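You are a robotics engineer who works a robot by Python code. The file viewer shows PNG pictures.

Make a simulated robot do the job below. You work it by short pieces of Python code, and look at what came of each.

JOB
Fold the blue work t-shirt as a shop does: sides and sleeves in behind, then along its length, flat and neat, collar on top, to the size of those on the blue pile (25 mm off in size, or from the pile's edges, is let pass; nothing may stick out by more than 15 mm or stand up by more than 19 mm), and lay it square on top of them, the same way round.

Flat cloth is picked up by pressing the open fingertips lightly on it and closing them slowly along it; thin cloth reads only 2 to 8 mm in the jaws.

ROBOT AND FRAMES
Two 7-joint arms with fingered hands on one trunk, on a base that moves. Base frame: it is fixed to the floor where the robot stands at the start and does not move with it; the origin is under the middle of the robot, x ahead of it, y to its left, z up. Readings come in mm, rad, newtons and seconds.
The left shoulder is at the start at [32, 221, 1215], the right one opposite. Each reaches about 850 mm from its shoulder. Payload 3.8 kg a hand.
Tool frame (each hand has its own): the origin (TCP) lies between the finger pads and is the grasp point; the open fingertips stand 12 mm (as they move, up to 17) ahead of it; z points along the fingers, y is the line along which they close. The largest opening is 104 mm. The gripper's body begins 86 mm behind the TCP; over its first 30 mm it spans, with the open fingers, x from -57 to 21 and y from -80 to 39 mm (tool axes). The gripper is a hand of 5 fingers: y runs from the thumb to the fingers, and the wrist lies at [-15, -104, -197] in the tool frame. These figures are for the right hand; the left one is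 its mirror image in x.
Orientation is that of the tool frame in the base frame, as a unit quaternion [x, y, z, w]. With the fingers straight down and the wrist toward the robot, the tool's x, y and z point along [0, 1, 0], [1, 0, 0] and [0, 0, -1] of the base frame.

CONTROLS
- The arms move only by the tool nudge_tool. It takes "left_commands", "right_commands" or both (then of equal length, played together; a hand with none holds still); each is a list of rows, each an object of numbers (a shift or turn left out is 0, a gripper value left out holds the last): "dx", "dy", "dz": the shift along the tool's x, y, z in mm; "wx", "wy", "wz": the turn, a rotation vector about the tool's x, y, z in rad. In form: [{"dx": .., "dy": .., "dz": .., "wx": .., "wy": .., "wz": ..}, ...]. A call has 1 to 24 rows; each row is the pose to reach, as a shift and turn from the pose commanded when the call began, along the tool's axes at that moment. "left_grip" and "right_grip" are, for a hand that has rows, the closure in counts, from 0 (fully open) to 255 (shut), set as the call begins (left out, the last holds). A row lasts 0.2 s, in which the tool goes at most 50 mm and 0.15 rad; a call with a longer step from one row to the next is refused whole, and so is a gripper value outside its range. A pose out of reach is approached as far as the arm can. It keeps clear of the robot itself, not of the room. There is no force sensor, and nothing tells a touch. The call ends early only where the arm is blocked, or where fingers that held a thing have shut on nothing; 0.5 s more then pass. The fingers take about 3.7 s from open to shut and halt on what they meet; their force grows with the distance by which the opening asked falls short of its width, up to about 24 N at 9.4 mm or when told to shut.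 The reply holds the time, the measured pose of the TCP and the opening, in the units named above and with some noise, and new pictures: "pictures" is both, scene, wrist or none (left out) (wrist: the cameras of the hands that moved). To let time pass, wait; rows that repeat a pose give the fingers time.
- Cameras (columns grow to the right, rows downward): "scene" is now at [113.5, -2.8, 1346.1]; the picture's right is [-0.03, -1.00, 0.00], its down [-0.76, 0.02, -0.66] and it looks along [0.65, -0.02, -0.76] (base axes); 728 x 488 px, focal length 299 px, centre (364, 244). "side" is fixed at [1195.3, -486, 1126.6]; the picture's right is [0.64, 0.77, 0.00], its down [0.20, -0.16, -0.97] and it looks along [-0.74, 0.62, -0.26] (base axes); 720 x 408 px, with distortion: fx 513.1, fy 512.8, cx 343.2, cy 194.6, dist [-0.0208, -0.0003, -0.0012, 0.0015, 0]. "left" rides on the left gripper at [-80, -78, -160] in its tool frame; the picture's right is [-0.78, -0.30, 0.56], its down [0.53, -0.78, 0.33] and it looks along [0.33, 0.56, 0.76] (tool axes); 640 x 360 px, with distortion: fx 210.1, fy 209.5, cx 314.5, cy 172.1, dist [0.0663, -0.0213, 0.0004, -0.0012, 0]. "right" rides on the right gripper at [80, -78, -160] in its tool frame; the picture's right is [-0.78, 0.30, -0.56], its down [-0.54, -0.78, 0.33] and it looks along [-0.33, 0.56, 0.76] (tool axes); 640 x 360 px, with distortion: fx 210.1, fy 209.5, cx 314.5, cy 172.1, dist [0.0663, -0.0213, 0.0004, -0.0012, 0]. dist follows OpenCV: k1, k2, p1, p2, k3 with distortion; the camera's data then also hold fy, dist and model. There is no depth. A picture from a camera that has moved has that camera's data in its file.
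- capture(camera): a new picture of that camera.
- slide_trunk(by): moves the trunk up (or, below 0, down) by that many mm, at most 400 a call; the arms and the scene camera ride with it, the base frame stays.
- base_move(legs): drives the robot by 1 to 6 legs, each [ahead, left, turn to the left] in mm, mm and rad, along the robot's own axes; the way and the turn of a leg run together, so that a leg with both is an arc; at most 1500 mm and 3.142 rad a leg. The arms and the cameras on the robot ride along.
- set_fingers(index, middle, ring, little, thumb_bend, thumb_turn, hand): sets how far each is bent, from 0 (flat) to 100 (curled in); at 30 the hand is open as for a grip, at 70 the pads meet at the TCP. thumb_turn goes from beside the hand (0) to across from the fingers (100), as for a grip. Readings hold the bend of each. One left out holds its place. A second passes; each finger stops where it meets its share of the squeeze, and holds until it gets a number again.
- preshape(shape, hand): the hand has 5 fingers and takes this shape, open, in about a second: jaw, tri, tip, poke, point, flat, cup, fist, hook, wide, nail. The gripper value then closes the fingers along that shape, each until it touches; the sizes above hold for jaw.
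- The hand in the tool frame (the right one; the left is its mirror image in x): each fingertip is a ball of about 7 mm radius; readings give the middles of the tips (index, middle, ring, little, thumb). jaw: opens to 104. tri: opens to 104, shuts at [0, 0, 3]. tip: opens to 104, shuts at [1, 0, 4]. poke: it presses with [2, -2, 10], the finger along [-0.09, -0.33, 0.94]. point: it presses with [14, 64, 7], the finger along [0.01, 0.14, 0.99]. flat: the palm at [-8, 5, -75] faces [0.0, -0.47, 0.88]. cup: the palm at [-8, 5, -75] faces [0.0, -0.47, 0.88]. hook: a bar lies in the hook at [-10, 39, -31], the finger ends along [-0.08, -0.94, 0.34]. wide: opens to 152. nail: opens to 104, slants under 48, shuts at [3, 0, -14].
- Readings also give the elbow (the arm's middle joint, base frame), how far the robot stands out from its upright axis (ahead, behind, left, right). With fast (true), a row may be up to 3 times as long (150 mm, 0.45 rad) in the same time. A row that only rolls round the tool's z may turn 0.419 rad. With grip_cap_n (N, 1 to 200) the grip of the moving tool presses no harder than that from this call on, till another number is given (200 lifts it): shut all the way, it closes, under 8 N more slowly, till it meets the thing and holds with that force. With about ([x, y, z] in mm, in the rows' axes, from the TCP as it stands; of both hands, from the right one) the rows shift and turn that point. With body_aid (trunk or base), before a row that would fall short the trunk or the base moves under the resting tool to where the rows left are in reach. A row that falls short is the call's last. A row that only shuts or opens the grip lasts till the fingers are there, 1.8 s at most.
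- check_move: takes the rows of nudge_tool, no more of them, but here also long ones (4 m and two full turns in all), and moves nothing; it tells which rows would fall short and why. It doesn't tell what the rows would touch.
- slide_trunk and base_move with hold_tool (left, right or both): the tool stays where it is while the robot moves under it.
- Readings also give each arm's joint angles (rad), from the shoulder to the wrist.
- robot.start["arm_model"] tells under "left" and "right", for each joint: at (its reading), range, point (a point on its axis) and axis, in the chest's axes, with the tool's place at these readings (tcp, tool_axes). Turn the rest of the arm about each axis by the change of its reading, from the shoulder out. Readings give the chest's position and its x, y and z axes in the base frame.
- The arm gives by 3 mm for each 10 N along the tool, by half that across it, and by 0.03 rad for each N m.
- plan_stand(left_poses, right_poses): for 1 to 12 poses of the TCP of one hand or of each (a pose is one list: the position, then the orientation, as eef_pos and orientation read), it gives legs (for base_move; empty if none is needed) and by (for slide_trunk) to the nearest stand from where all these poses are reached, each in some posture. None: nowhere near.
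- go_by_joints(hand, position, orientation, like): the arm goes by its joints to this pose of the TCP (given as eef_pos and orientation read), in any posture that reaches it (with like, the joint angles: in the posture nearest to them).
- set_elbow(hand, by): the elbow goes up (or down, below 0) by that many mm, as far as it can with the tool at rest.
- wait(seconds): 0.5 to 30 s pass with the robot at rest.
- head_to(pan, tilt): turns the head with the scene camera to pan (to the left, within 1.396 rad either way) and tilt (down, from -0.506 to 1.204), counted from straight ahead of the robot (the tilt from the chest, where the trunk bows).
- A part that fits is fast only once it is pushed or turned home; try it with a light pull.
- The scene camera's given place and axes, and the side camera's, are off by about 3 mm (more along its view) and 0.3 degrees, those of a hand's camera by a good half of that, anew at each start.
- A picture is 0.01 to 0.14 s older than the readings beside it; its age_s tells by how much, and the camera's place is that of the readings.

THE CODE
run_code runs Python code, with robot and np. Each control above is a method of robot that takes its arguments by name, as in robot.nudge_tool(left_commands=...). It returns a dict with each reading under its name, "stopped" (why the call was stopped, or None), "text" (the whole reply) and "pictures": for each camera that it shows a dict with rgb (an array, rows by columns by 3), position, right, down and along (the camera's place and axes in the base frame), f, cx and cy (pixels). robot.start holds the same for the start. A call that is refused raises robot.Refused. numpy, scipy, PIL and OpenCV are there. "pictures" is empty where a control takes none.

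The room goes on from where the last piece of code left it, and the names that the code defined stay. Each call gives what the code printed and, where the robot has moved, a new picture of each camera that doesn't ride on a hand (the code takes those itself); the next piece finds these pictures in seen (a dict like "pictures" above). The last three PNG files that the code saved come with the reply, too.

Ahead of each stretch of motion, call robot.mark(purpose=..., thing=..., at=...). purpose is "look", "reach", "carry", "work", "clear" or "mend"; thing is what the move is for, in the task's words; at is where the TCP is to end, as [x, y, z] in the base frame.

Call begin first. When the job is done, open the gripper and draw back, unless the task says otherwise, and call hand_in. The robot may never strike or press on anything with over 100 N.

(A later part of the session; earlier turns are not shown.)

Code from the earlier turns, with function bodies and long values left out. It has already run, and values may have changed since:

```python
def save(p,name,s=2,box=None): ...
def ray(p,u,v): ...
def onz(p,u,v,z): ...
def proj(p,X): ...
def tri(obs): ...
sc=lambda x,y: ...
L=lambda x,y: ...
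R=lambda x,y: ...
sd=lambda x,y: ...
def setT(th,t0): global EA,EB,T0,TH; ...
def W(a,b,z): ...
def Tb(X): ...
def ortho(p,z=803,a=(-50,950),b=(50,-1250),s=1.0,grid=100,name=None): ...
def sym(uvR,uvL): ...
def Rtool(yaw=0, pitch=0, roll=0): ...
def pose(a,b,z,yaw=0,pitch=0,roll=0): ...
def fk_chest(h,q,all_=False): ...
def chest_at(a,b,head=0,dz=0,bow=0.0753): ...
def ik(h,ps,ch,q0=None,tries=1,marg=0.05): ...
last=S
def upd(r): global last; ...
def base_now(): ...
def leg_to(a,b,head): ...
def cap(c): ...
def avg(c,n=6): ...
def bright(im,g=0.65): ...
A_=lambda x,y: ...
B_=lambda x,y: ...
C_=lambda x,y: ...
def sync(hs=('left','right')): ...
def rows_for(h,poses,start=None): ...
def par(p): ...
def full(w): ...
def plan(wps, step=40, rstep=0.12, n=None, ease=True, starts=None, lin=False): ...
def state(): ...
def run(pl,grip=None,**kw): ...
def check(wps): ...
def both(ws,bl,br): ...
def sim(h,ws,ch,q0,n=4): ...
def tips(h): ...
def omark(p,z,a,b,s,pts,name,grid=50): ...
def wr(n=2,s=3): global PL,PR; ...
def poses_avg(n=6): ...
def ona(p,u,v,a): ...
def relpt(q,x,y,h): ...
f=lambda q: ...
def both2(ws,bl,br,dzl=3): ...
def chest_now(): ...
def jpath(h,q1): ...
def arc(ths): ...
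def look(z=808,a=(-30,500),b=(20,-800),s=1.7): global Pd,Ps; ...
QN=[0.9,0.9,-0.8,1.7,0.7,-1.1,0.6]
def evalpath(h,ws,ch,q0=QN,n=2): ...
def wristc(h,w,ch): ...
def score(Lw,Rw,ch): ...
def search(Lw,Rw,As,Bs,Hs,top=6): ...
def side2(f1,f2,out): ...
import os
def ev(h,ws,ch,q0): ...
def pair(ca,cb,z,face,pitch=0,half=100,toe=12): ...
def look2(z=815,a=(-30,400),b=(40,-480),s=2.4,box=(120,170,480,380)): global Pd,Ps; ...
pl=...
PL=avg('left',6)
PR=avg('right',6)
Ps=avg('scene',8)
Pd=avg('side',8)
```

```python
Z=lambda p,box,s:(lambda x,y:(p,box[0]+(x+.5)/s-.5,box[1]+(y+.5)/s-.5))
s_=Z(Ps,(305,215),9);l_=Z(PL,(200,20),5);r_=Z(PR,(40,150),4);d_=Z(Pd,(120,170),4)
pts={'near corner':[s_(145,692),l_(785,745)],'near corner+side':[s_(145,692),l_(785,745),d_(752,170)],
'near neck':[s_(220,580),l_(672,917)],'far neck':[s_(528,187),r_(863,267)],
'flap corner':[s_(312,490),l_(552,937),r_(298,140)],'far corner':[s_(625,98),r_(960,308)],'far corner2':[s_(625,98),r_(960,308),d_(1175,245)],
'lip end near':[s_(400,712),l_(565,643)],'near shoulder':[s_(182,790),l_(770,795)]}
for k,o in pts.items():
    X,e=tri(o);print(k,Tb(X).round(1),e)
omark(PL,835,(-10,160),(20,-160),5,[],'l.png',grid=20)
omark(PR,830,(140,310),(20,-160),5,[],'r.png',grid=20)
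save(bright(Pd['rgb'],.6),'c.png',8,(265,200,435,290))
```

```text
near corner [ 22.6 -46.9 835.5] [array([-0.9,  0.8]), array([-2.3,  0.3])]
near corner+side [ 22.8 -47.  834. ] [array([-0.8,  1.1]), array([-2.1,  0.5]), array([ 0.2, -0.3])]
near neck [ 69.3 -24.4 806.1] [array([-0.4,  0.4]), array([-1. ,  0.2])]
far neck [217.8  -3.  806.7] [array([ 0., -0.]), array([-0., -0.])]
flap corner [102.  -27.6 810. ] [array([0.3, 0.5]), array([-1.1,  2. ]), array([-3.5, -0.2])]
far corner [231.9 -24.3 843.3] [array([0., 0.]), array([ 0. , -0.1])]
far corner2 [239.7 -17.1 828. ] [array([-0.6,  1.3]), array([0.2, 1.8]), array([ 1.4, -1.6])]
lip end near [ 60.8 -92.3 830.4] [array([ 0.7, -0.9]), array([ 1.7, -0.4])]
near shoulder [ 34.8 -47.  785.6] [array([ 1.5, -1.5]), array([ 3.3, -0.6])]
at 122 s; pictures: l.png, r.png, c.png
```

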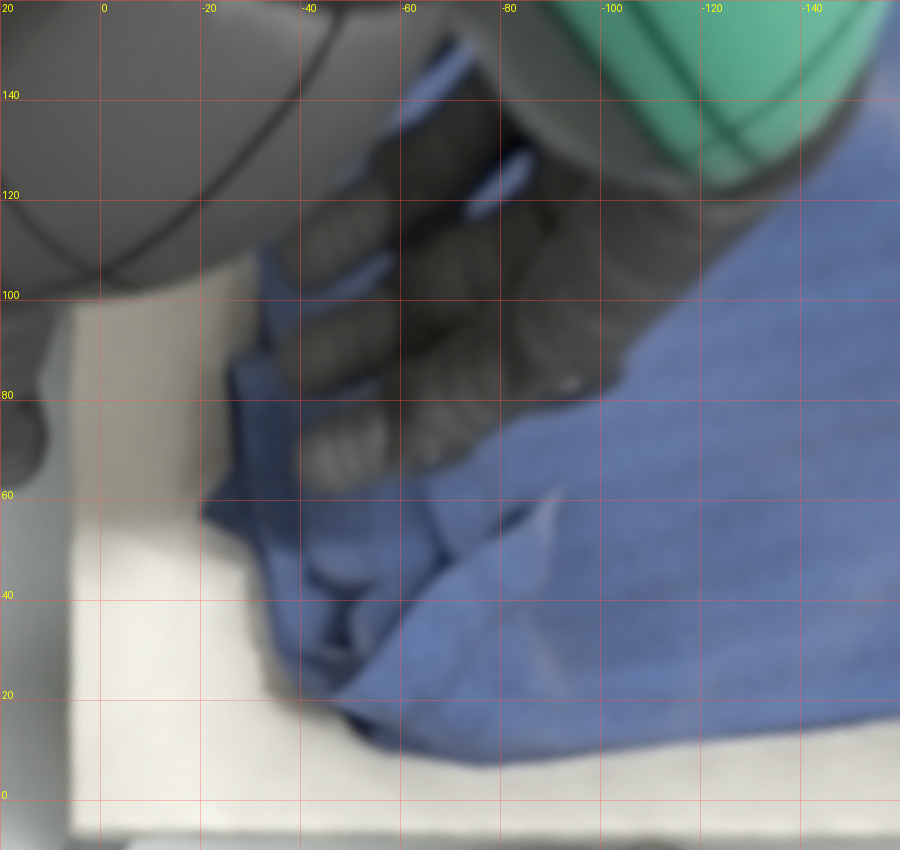

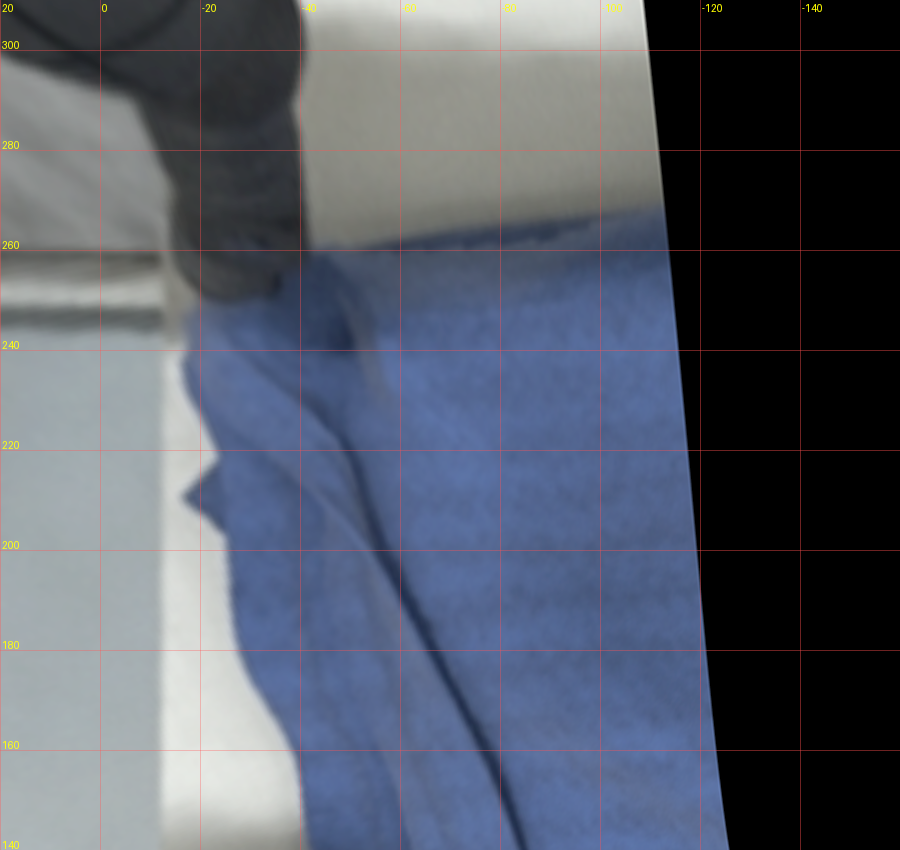

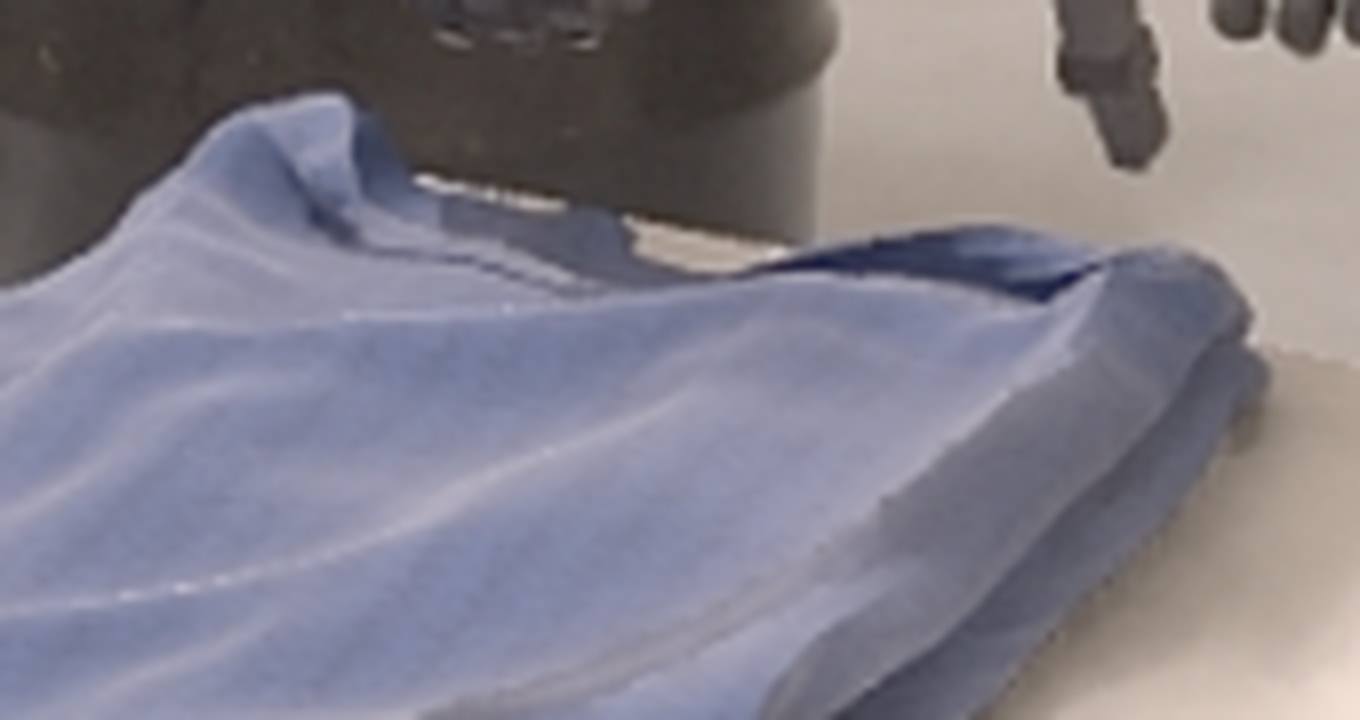

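```python
Lw=[(45,-40,880,-40,-7),(30,-68,862,8,0),(30,-68,832,8,0),(62,30,836,0,0),(62,-30,920,0,0),(62,8,838,0,0)]
Rw=[(244,-30,880,48,7),(243,-44,862,8,0),(243,-44,832,8,0),(280,28,836,0,0),(284,-32,920,0,0),(284,6,838,0,0)]
check({'left':Lw,'right':Rw})
sim('left',Lw,chest_now(),last['left_joint angles']);sim('right',Rw,chest_now(),last['right_joint angles'])
```

```text
right hand would fall short: row 4 (row 4: the arm is stretched; short by 11.0 mm and 0.017 rad; another posture of the arm reaches the last pose; with body_aid the robot looks for a place from which the rows are in reach)
left fingertips at the last pose, as now bent (base frame): [[451.0, 153.0, 834.0], [447.0, 170.0, 834.0], [442.0, 185.0, 838.0], [439.0, 200.0, 850.0], [394.0, 141.0, 836.0]]
right fingertips at the last pose, as now bent (base frame): [[658.0, 232.0, 834.0], [664.0, 216.0, 834.0], [669.0, 200.0, 838.0], [675.0, 187.0, 850.0], [605.0, 208.0, 835.0]]
   [ 45. -40. 880. -40.  -7.   0.] 0.0 [ 0.93  0.66 -1.04  1.72  1.31 -1.23 -0.55]
   [ 30. -68. 862.   8.   0.   0.] 0.0 [ 0.61  0.72 -0.96  2.09  0.54 -1.18  0.54]
   [ 30. -68. 832.   8.   0.   0.] 0.0 [ 0.58  0.71 -0.99  2.03  0.49 -1.11  0.54]
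   [ 62.  30. 836.   0.   0.   0.] 0.0 [ 0.74  0.72 -0.94  1.72  0.89 -0.95  0.08]
   [ 62. -30. 920.   0.   0.   0.] 0.0 [ 0.82  0.71 -0.92  1.97  0.84 -1.19  0.3 ]
   [ 62.   8. 838.   0.   0.   0.] 0.0 [ 0.73  0.72 -0.96  1.77  0.83 -0.98  0.15]
   [244. -30. 880.  48.   7.   0.] 0.0 [ 0.8   0.33 -0.82  1.47  0.28 -1.15  0.66]
   [243. -44. 862.   8.   0.   0.] 0.0 [ 0.84  0.09 -0.79  1.25 -0.03 -1.56  1.22]
   [243. -44. 832.   8.   0.   0.] 0.0 [ 0.82  0.08 -0.81  1.19 -0.05 -1.48  1.25]
   [280.  28. 836.   0.   0.   0.] 8.0 [ 1.27 -0.3  -1.02  0.19  0.2  -1.12  1.41]
   [284. -32. 920.   0.   0.   0.] 39.7 [ 1.45 -0.33 -0.83  0.08  0.15 -1.33  1.23]
   [284.   6. 838.   0.   0.   0.] 31.7 [ 1.3  -0.34 -0.82  0.08  0.03 -1.1   1.36]
at 122 s; pictures: scene, side
```

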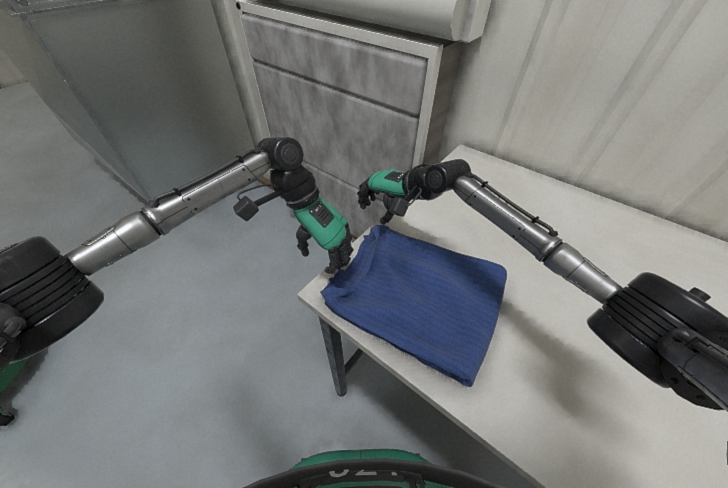

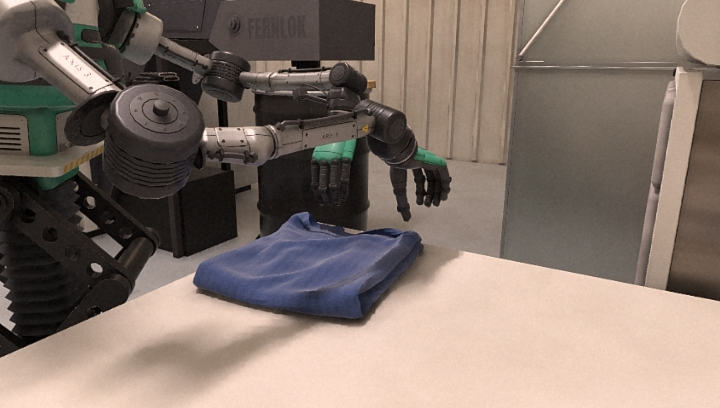

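```python
def pair(ca,cb,z,face,pitch=0,half=97,roll=12,toe=0):
    f=np.radians(face);lx,ly=-np.sin(f),np.cos(f)
    return (ca+half*lx,cb+half*ly,z,face-toe,pitch,-roll),(ca-half*lx,cb-half*ly,z,face+toe,pitch,roll)
seq=[pair(170,75,805,90,-45),pair(170,12,815,90,-45),pair(170,-50,900,88,-30),pair(170,-100,1010,78,-15),pair(175,-110,1100,64,-5),pair(190,-100,1185,50,0)]
Lw=[(30,-68,832,8,0),(62,30,836,0,0),(62,-30,920,0,0)]
Rw=[(243,-44,832,8,0),(280,28,836,0,0),(284,-32,920,0,0)]
for st in ((-260,-260,40),(-260,-220,40),(-260,-180,40),(-260,-220,50),(-260,-260,50),(-260,-180,30),(-260,-140,30)):
    ch=chest_at(*st)
    print(st,'hem L',ev('left',Lw,ch,QN),'| R',ev('right',Rw,ch,QN),'|| grip L',ev('left',[s[0] for s in seq],ch,QN),'| R',ev('right',[s[1] for s in seq],ch,QN))
ch=chest_at(-260,-220,45)
sim('left',[s[0] for s in seq],ch,QN);sim('right',[s[1] for s in seq],ch,QN)
```

```text
(-260, -260, 40) hem L e0 m0.38 j4@2 | R e0 m0.25 j6@2 || grip L e0 m0.05 j6@3 | R e159 m0.05 j4@2
(-260, -220, 40) hem L e0 m0.37 j4@2 | R e0 m0.24 j6@2 || grip L e0 m0.05 j6@3 | R e169 m0.05 j4@2
(-260, -180, 40) hem L e0 m0.37 j4@2 | R e0 m0.26 j6@2 || grip L e0 m0.05 j6@3 | R e167 m0.05 j4@3
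(-260, -220, 50) hem L e0 m0.49 j4@2 | R e0 m0.25 j6@2 || grip L e0 m0.05 j6@3 | R e183 m0.05 j4@2
(-260, -260, 50) hem L e0 m0.50 j4@0 | R e0 m0.22 j6@2 || grip L e0 m0.05 j6@3 | R e182 m0.05 j4@2
(-260, -180, 30) hem L e0 m0.25 j4@2 | R e0 m0.28 j6@2 || grip L e0 m0.05 j6@2 | R e153 m0.05 j4@2
(-260, -140, 30) hem L e0 m0.28 j4@2 | R e0 m0.29 j6@2 || grip L e0 m0.05 j6@2 | R e159 m0.05 j4@3
   [ 73.  75. 805.  90. -45. -12.] 0.0 [ 0.76  0.35 -1.    1.52  0.86 -1.48  1.81]
   [ 73.  12. 815.  90. -45. -12.] 0.0 [ 0.73  0.3  -1.05  1.64  0.79 -1.53  1.96]
   [ 73.05908978 -46.61474882 900.          88.         -30.         -12.        ] 0.0 [ 0.86  0.14 -1.18  1.84  0.63 -1.87  2.2 ]
   [  75.11968273  -79.83256599 1010.           78.          -15.          -12.        ] 0.0 [ 1.4   0.02 -1.4   1.9   0.97 -1.96  2.38]
   [  87.81697751  -67.47799876 1100.           64.           -5.          -12.        ] 0.0 [ 1.64  0.02 -1.33  1.9   1.05 -1.96  2.11]
   [ 115.69368902  -37.64960186 1185.           50.            0.          -12.        ] 0.0 [ 1.77  0.08 -1.21  1.8   1.09 -1.85  1.72]
   [267.  75. 805.  90. -45.  12.] 28.0 [ 1.28 -0.01 -0.93  0.19  0.93 -1.42 -0.49]
   [267.  12. 815.  90. -45.  12.] 19.8 [ 1.3   0.01 -0.94  0.08  0.96 -1.5  -0.59]
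   [266.94091022 -53.38525118 900.          88.         -30.          12.        ] 72.8 [ 1.41  0.17 -0.9   0.08  1.15 -1.7  -0.76]
   [ 264.88031727 -120.16743401 1010.           78.          -15.           12.        ] 135.0 [ 1.57  0.39 -0.93  0.08  1.4  -1.91 -0.79]
   [ 262.18302249 -152.52200124 1100.           64.           -5.           12.        ] 170.8 [ 1.83  0.5  -2.36  0.08  2.81 -1.96 -0.68]
   [ 264.30631098 -162.35039814 1185.           50.            0.           12.        ] 179.6 [ 2.75  1.63 -2.14  2.08  1.7  -1.39  0.49]
at 122 s; pictures: none, as the robot has not moved
```

```python
def pair(ca,cb,z,face,pitch=0,half=97,rl=-18,rr=4,toe=0):
    f=np.radians(face);lx,ly=-np.sin(f),np.cos(f)
    return (ca+half*lx,cb+half*ly,z,face-toe,pitch,rl),(ca-half*lx,cb-half*ly,z,face+toe,pitch,rr)
seq=[pair(165,40,850,90,-40),pair(165,40,788,90,-45),pair(165,3,825,90,-45),pair(165,-50,900,87,-35),pair(165,-90,1010,76,-20),pair(175,-90,1100,62,-8),pair(190,-70,1185,48,0)]
Lw=[(30,-68,832,8,0),(52,22,836,0,0),(52,-40,920,0,0)]
Rw=[(243,-44,832,8,0),(270,22,836,0,0),(274,-40,920,0,0)]
for st in ((-265,-160,45),(-270,-150,50),(-262,-130,38),(-265,-190,52)):
    ch=chest_at(*st)
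    d=np.array([46-st[0],-20-st[1]]);h=np.radians(st[2])
    print(st,'leg',np.round([d@[np.cos(h),np.sin(h)],d@[-np.sin(h),np.cos(h)]]),'hem L',ev('left',Lw,ch,QN),'| R',ev('right',Rw,ch,QN),'|| grip L',ev('left',[s[0] for s in seq],ch,QN),'| R',ev('right',[s[1] for s in seq],ch,QN))
ch=chest_at(-265,-160,45)
sim('left',[s[0] for s in seq],ch,QN);sim('right',[s[1] for s in seq],ch,QN)
# outline of the base in the left camera, in robot coordinates
x,y,h=last['robot x, y, heading']
for zz in (150,220):
    o=[]
    for uv in ((900,170),(835,340),(845,440),(880,505),(1000,560),(1190,620)):
        X=onz(*l_(*uv),zz)[:2]-[x,y];o.append(np.round([X@[np.cos(h),np.sin(h)],X@[-np.sin(h),np.cos(h)]]))
    print(zz,o)
```

```text
(-265, -160, 45) leg [ 319. -121.] hem L e0 m0.42 j4@2 | R e0 m0.30 j6@2 || grip L e0 m0.05 j6@4 | R e0 m0.35 j6@2
(-270, -150, 50) leg [ 303. -159.] hem L e0 m0.49 j4@2 | R e0 m0.34 j4@2 || grip L e0 m0.05 j6@4 | R e0 m0.33 j4@6
(-262, -130, 38) leg [ 310. -103.] hem L e0 m0.35 j4@2 | R e0 m0.30 j6@2 || grip L e0 m0.05 j6@5 | R e0 m0.33 j6@3
(-265, -190, 52) leg [ 325. -140.] hem L e0 m0.49 j4@2 | R e0 m0.30 j6@2 || grip L e0 m0.05 j6@4 | R e0 m0.32 j4@6
   [ 68.  40. 850.  90. -40. -18.] 0.0 [ 0.59  0.22 -0.98  1.83  0.53 -1.67  2.07]
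   [ 68.  40. 788.  90. -45. -18.] 0.0 [ 0.52  0.23 -0.97  1.69  0.56 -1.48  1.99]
   [ 68.   3. 825.  90. -45. -18.] 0.0 [ 0.53  0.18 -1.    1.79  0.53 -1.59  2.08]
   [ 68.13293513 -44.92341224 900.          87.         -35.         -18.        ] 0.0 [ 0.65  0.03 -1.12  1.91  0.42 -1.87  2.21]
   [  70.88131455  -66.53357613 1010.           76.          -20.          -18.        ] 0.0 [ 1.27 -0.04 -1.35  1.94  0.86 -1.96  2.43]
   [  89.35408349  -44.46125841 1100.           62.           -8.          -18.        ] 0.0 [ 1.53 -0.04 -1.27  1.92  0.95 -1.95  2.15]
   [ 117.91495193   -5.09433118 1185.           48.            0.          -18.        ] 0.0 [ 1.68  0.04 -1.15  1.84  0.99 -1.83  1.75]
   [262.  40. 850.  90. -40.   4.] 0.0 [ 1.06  0.52 -0.99  1.14  1.05 -1.64 -0.27]
   [262.  40. 788.  90. -45.   4.] 0.0 [ 1.05  0.38 -1.06  0.86  0.99 -1.55 -0.35]
   [262.   3. 825.  90. -45.   4.] 0.0 [ 1.01  0.57 -1.02  1.16  1.03 -1.66 -0.27]
   [261.86706487 -55.07658776 900.          87.         -35.           4.        ] 0.0 [ 0.89  0.92 -0.84  1.63  1.21 -1.66 -0.17]
   [ 259.11868545 -113.46642387 1010.           76.          -20.            4.        ] 0.0 [ 0.76  1.41 -0.58  1.97  1.57 -1.43 -0.01]
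   [ 260.64591651 -135.53874159 1100.           62.           -8.            4.        ] 0.0 [ 0.87  1.79 -0.58  2.12  1.82 -1.17  0.15]
   [ 262.08504807 -134.90566882 1185.           48.            0.            4.        ] 0.0 [ 0.93  1.87 -0.42  2.15  1.8  -1.22  0.44]
150 [array([ -66., -316.]), array([  88., -295.]), array([ 167., -239.]), array([ 209., -181.]), array([217., -68.]), array([210.,  76.])]
220 [array([ -28., -280.]), array([ 115., -260.]), array([ 188., -209.]), array([ 227., -156.]), array([234., -51.]), array([228.,  82.])]
at 122 s; pictures: none, as the robot has not moved
```

```python
robot.mark(purpose='mend',thing='blue work t-shirt: hem lies too far forward; take its corners and set it back',at=list(map(float,W(243,-44,832))))
r=upd(robot.base_move(legs=[leg_to(-267,-170,46)],hold_tool='both'));sync();state()
if not r.get('stopped'):
    pl=plan({'left':[(42,-42,878,-36,-7),(30,-68,864,8,0)],'right':[(243,-30,878,46,7),(243,-44,864,8,0)]},step=30,rstep=0.135)
    print(len(pl['left']))
    r=run(pl,grip=163);state()
    PL=avg('left',3);PR=avg('right',3)
    omark(PL,830,(-30,170),(20,-200),3.2,tips('left'),'l.png',grid=20)
    omark(PR,828,(120,320),(20,-200),3.2,tips('right'),'r.png',grid=20)
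    side2('l.png','r.png','lr.png');os.remove('l.png');os.remove('r.png')
    Pd=avg('side',3);save(bright(Pd['rgb'],.6),'c.png',6,(240,170,470,310));wr()
```

```text
left meas [ 53.2 -16.1 876.1 -79.7 -14.   -0.2] cmd [ 53.2 -16.1 876.1 -79.7 -14.   -0.2] gap 43.7 q [ 1.07  0.1  -1.33  1.56  1.3  -1.44 -0.85] elbow [-235.  187. 1064.]
right meas [239.  -18.7 875.2  85.4  14.   -0.1] cmd [239.  -18.7 875.2  85.4  14.   -0.1] gap 43.3 q [ 0.35  1.35 -0.68  1.95  1.49 -0.42 -0.35] elbow [ 143. -466. 1143.]
base [-270.5 -169.    46.1] chest z 1219.3 clock 126.6
14
left meas [ 30.1 -67.5 864.7   7.9   0.1  -0.2] cmd [ 30. -68. 864.   8.  -0.   0.] gap 38.2 q [ 0.66  0.2  -1.38  2.05  0.15 -1.48  0.87] elbow [-313.  147.  978.]
right meas [242.4 -44.  863.5   7.9   0.1   0.1] cmd [243. -44. 864.   8.  -0.   0.] gap 38.6 q [ 0.31  0.87 -0.55  2.1   0.24 -1.6   1.36] elbow [ 114. -400. 1029.]
base [-270.5 -169.    46.1] chest z 1219.5 clock 129.7
at 130 s; pictures: scene, side, lr.png, c.png, wr.png
```

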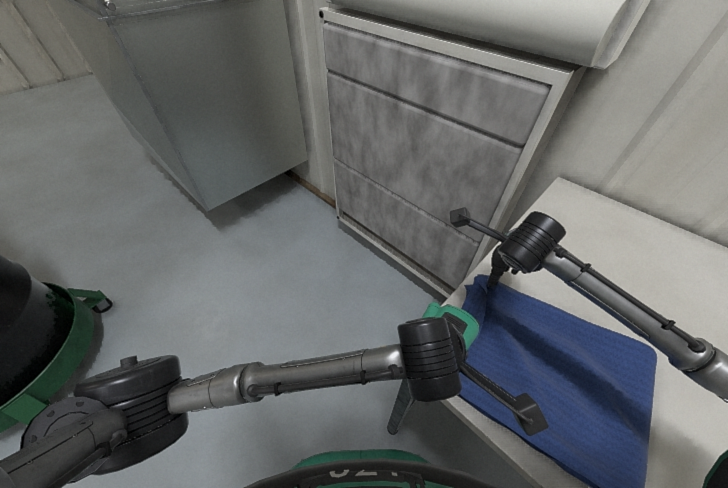

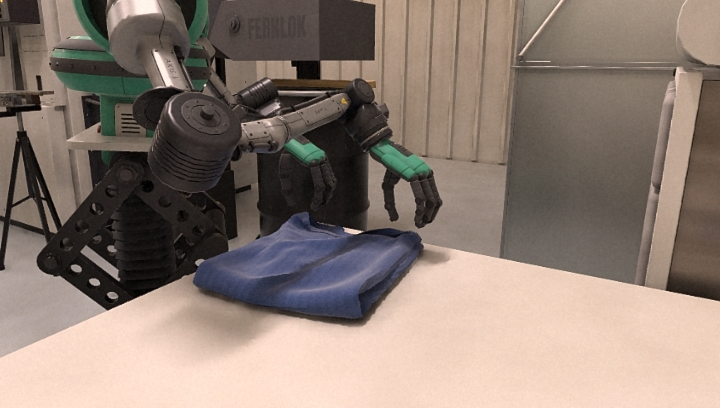

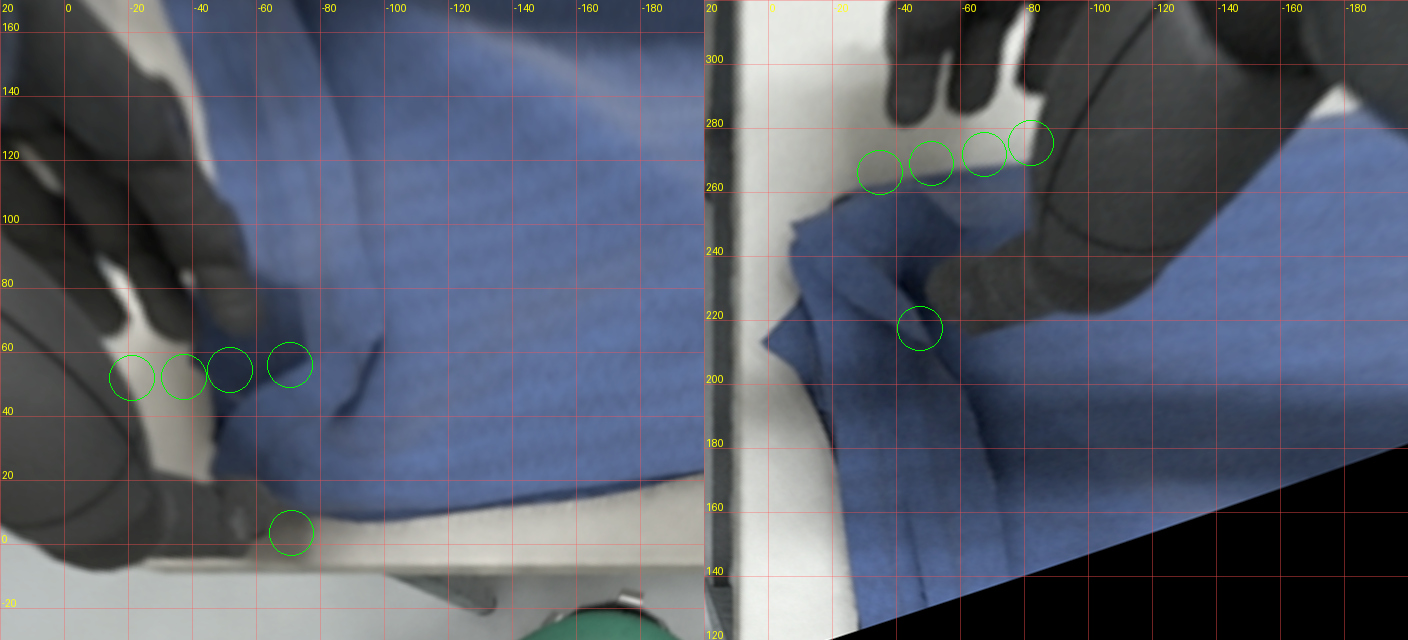

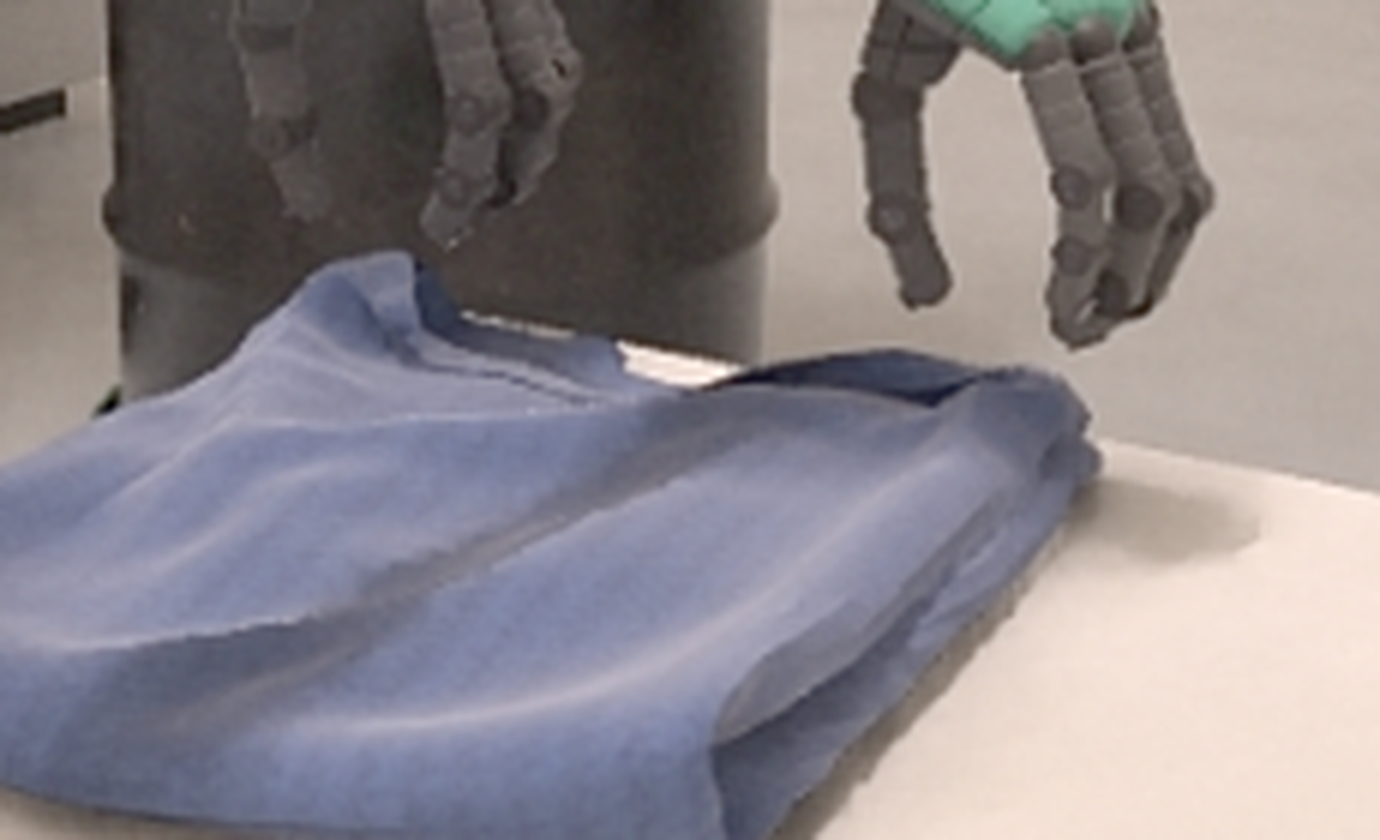

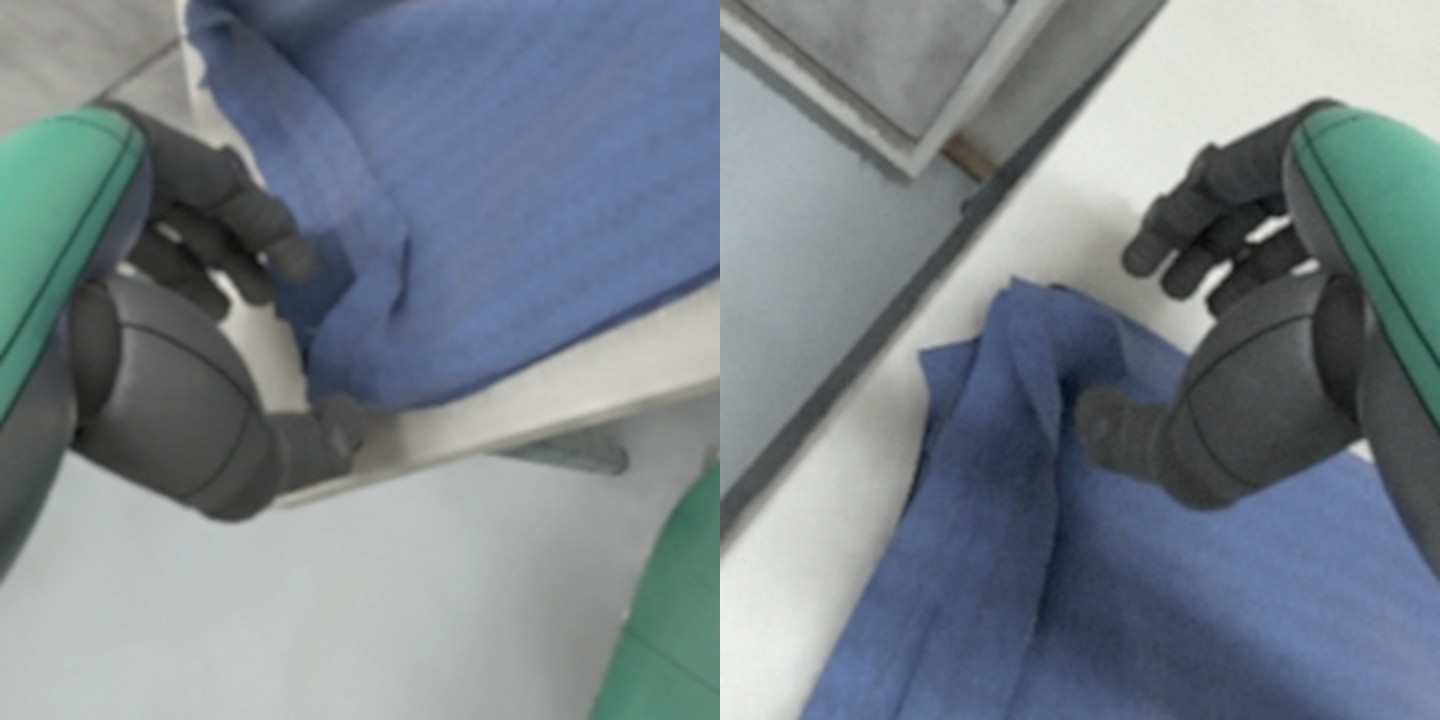

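```python
Ps=cap('scene');print('drum dolly',Tb(onz(Ps,108,312,0)).round(0),Tb(onz(Ps,75,390,0)).round(0))
pl=plan({'left':[(27,-78,850,8,0),(27,-78,831,8,0)],'right':[(245,-42,850,8,0),(245,-42,830,8,0)]},step=11)
r=run(pl)
Pd=avg('side',3);save(bright(Pd['rgb'],.6),'b.png',6,(240,170,470,310))
pl={'left':[pose(27,-78,831,8,0)]*8,'right':[pose(245,-42,830,8,0)]*8}
r=run(pl,grip=255);state();print(r['left_fingertips'],r['right_fingertips'])
Pd=avg('side',3);save(bright(Pd['rgb'],.6),'c.png',6,(240,170,470,310));wr()
```

```text
drum dolly [-556. 1324.    0.] [-770. 1026.    0.]
left meas [ 26.6 -76.9 831.6   7.8   0.2  -0. ] cmd [ 27. -78. 831.   8.  -0.   0.] gap 0.0 q [ 0.63  0.21 -1.43  2.    0.09 -1.41  0.89] elbow [-321.  139.  970.]
right meas [245.6 -41.5 830.4   8.1   0.1   0.1] cmd [245. -42. 830.   8.  -0.   0.] gap 0.0 q [ 0.3   0.86 -0.6   2.03  0.19 -1.52  1.38] elbow [ 109. -398. 1023.]
base [-270.5 -169.    46.1] chest z 1218.7 clock 135.6
[[-6.0, 2.7, 4.6], [7.9, 1.9, 6.0], [26.9, 0.2, 0.3], [41.4, 2.1, -12.2], [0.8, -8.6, 4.0]] [[7.1, 3.0, 4.0], [-10.8, 4.0, 4.9], [-27.7, -0.4, -0.8], [-41.5, 2.3, -12.0], [0.0, -9.0, 4.3]]
at 136 s; pictures: scene, side, b.png, c.png, wr.png
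```

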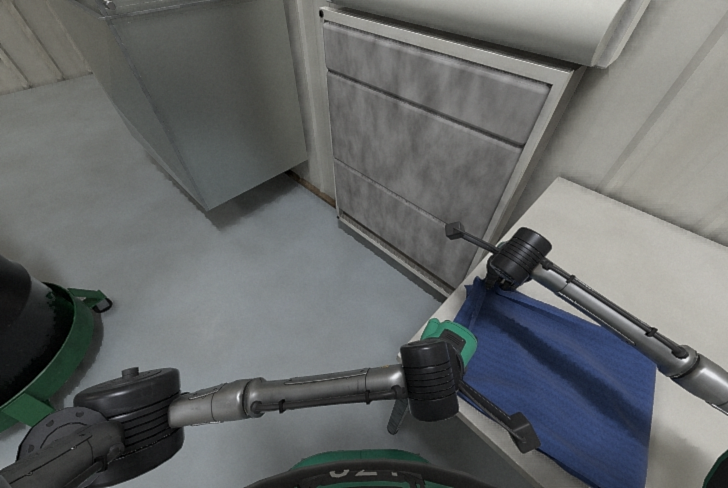

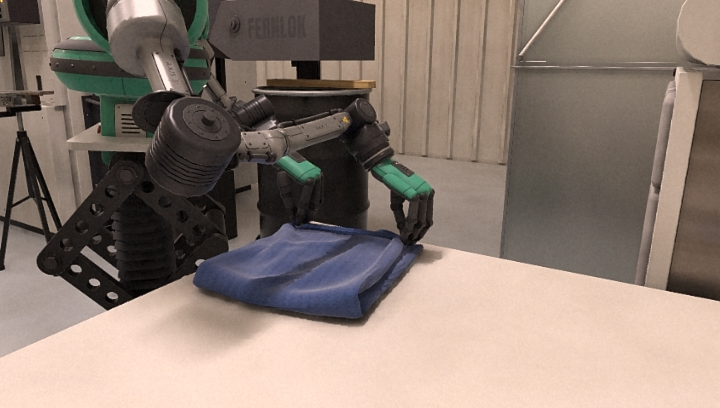

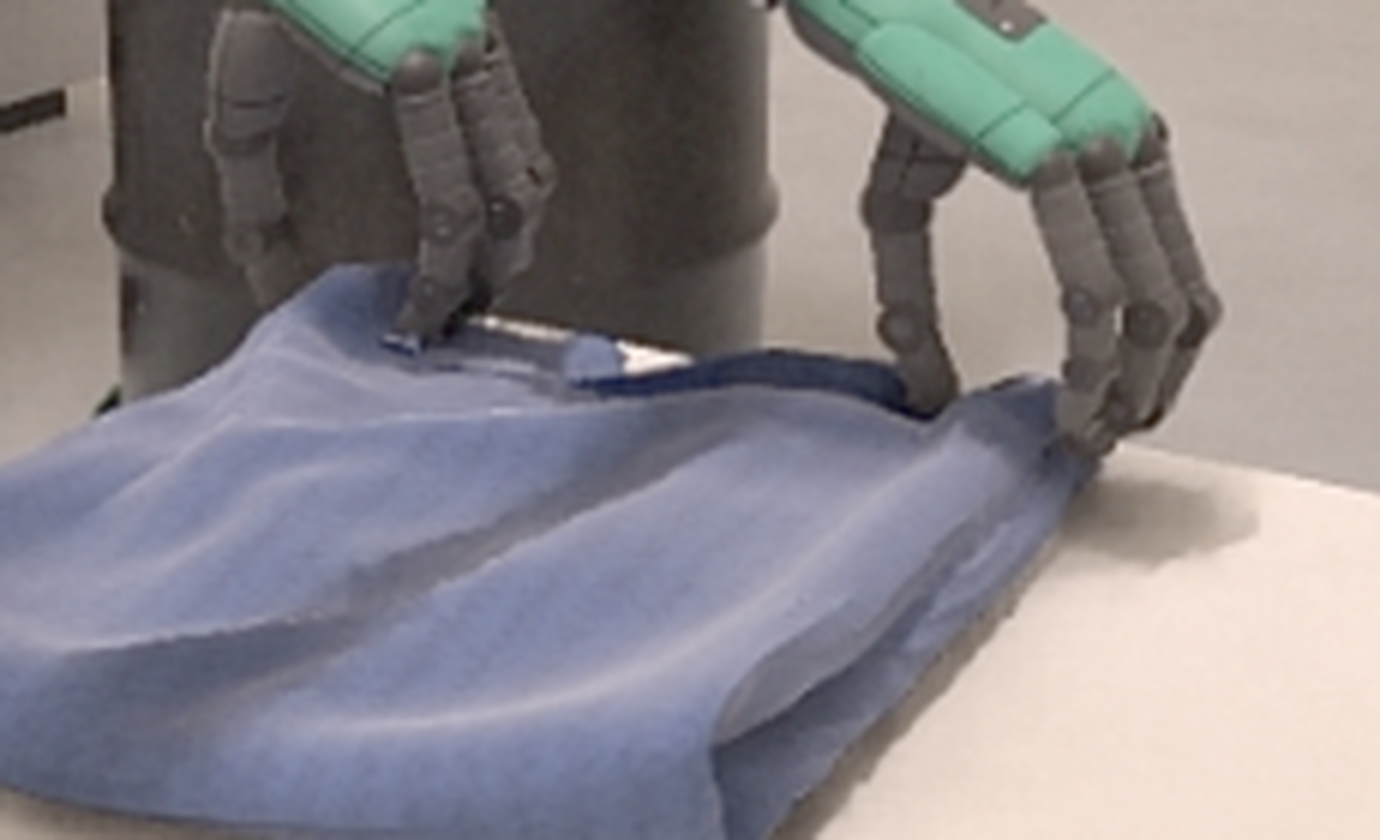

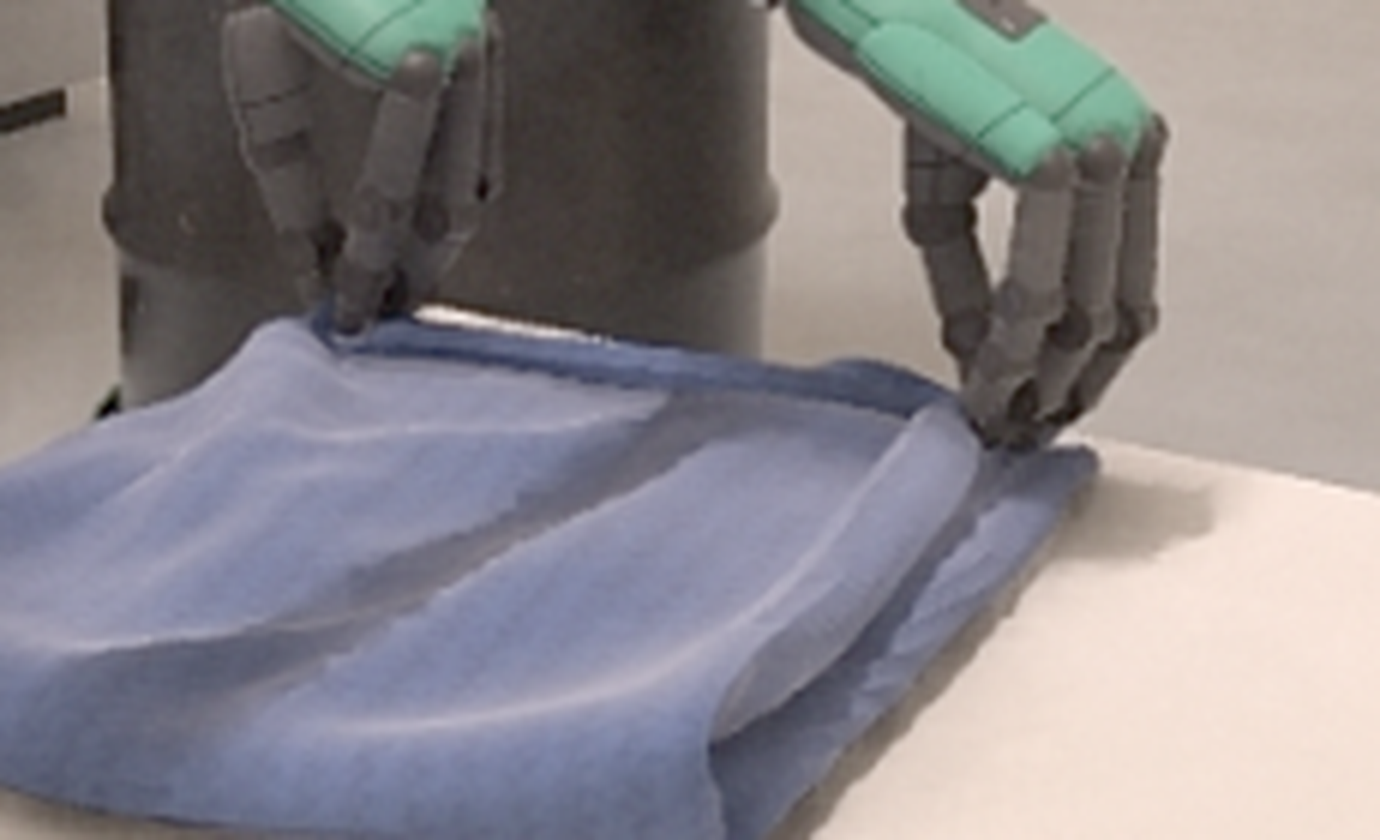

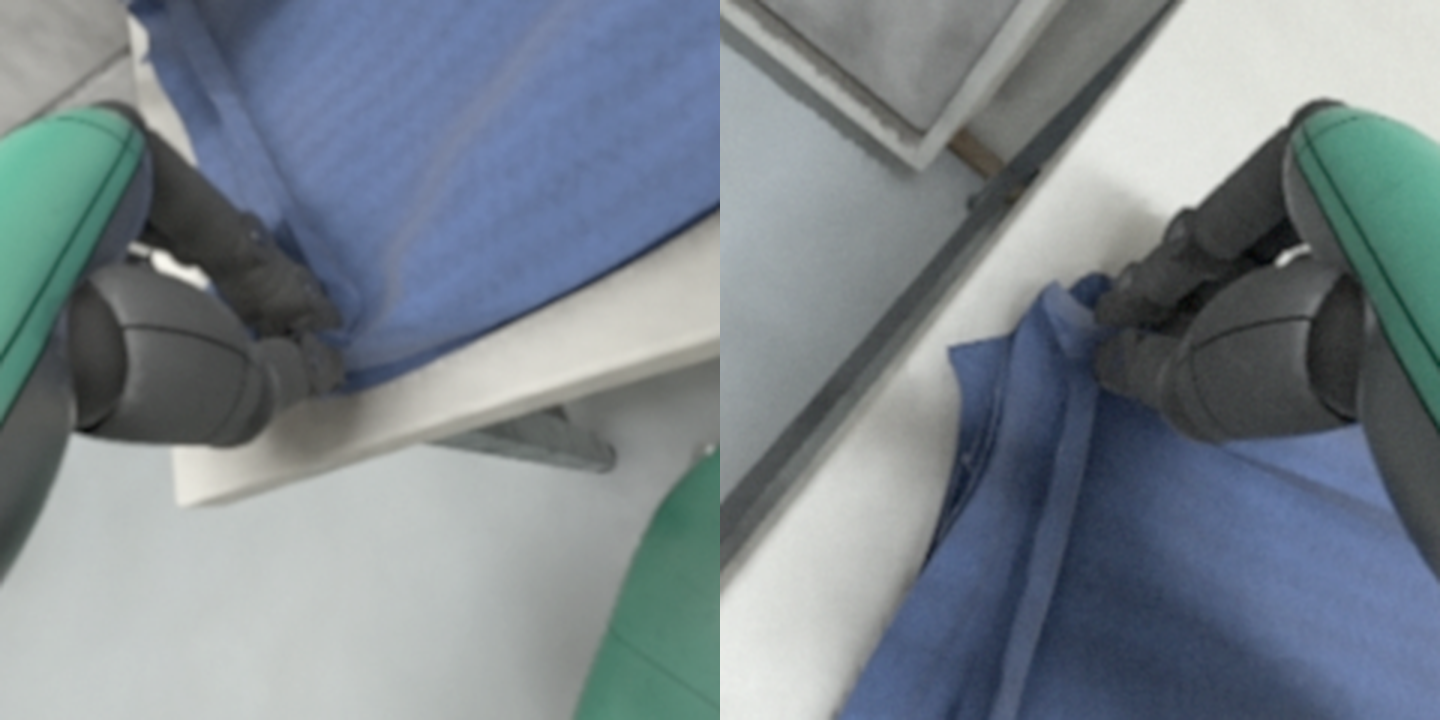

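```python
pl=plan({'left':[(33,-30,833,4,0),(42,19,833,0,0)],'right':[(253,-12,832,4,0),(264,22,832,0,0)]},step=12)
print(len(pl['left']))
r=run(pl);state()
look2(z=812,a=(-30,400),b=(120,-380),box=(170,170,500,340));wr()
```

```text
11
left meas [ 41.7  19.8 832.9  -0.   -0.2  -0.1] cmd [ 42.  19. 833.   0.  -0.   0.] gap 0.0 q [ 0.75  0.41 -1.31  1.97  0.4  -1.18  0.63] elbow [-348.  198. 1003.]
right meas [264.2  22.5 832.3  -0.2  -0.1  -0.2] cmd [264.  22. 832.   0.  -0.   0.] gap 0.0 q [ 0.51  0.6  -0.67  1.77  0.1  -1.64  1.39] elbow [ 107. -315.  999.]
base [-270.5 -169.    46.1] chest z 1219.0 clock 138.3
at 139 s; pictures: scene, side, c.png, a.png, wr.png
```

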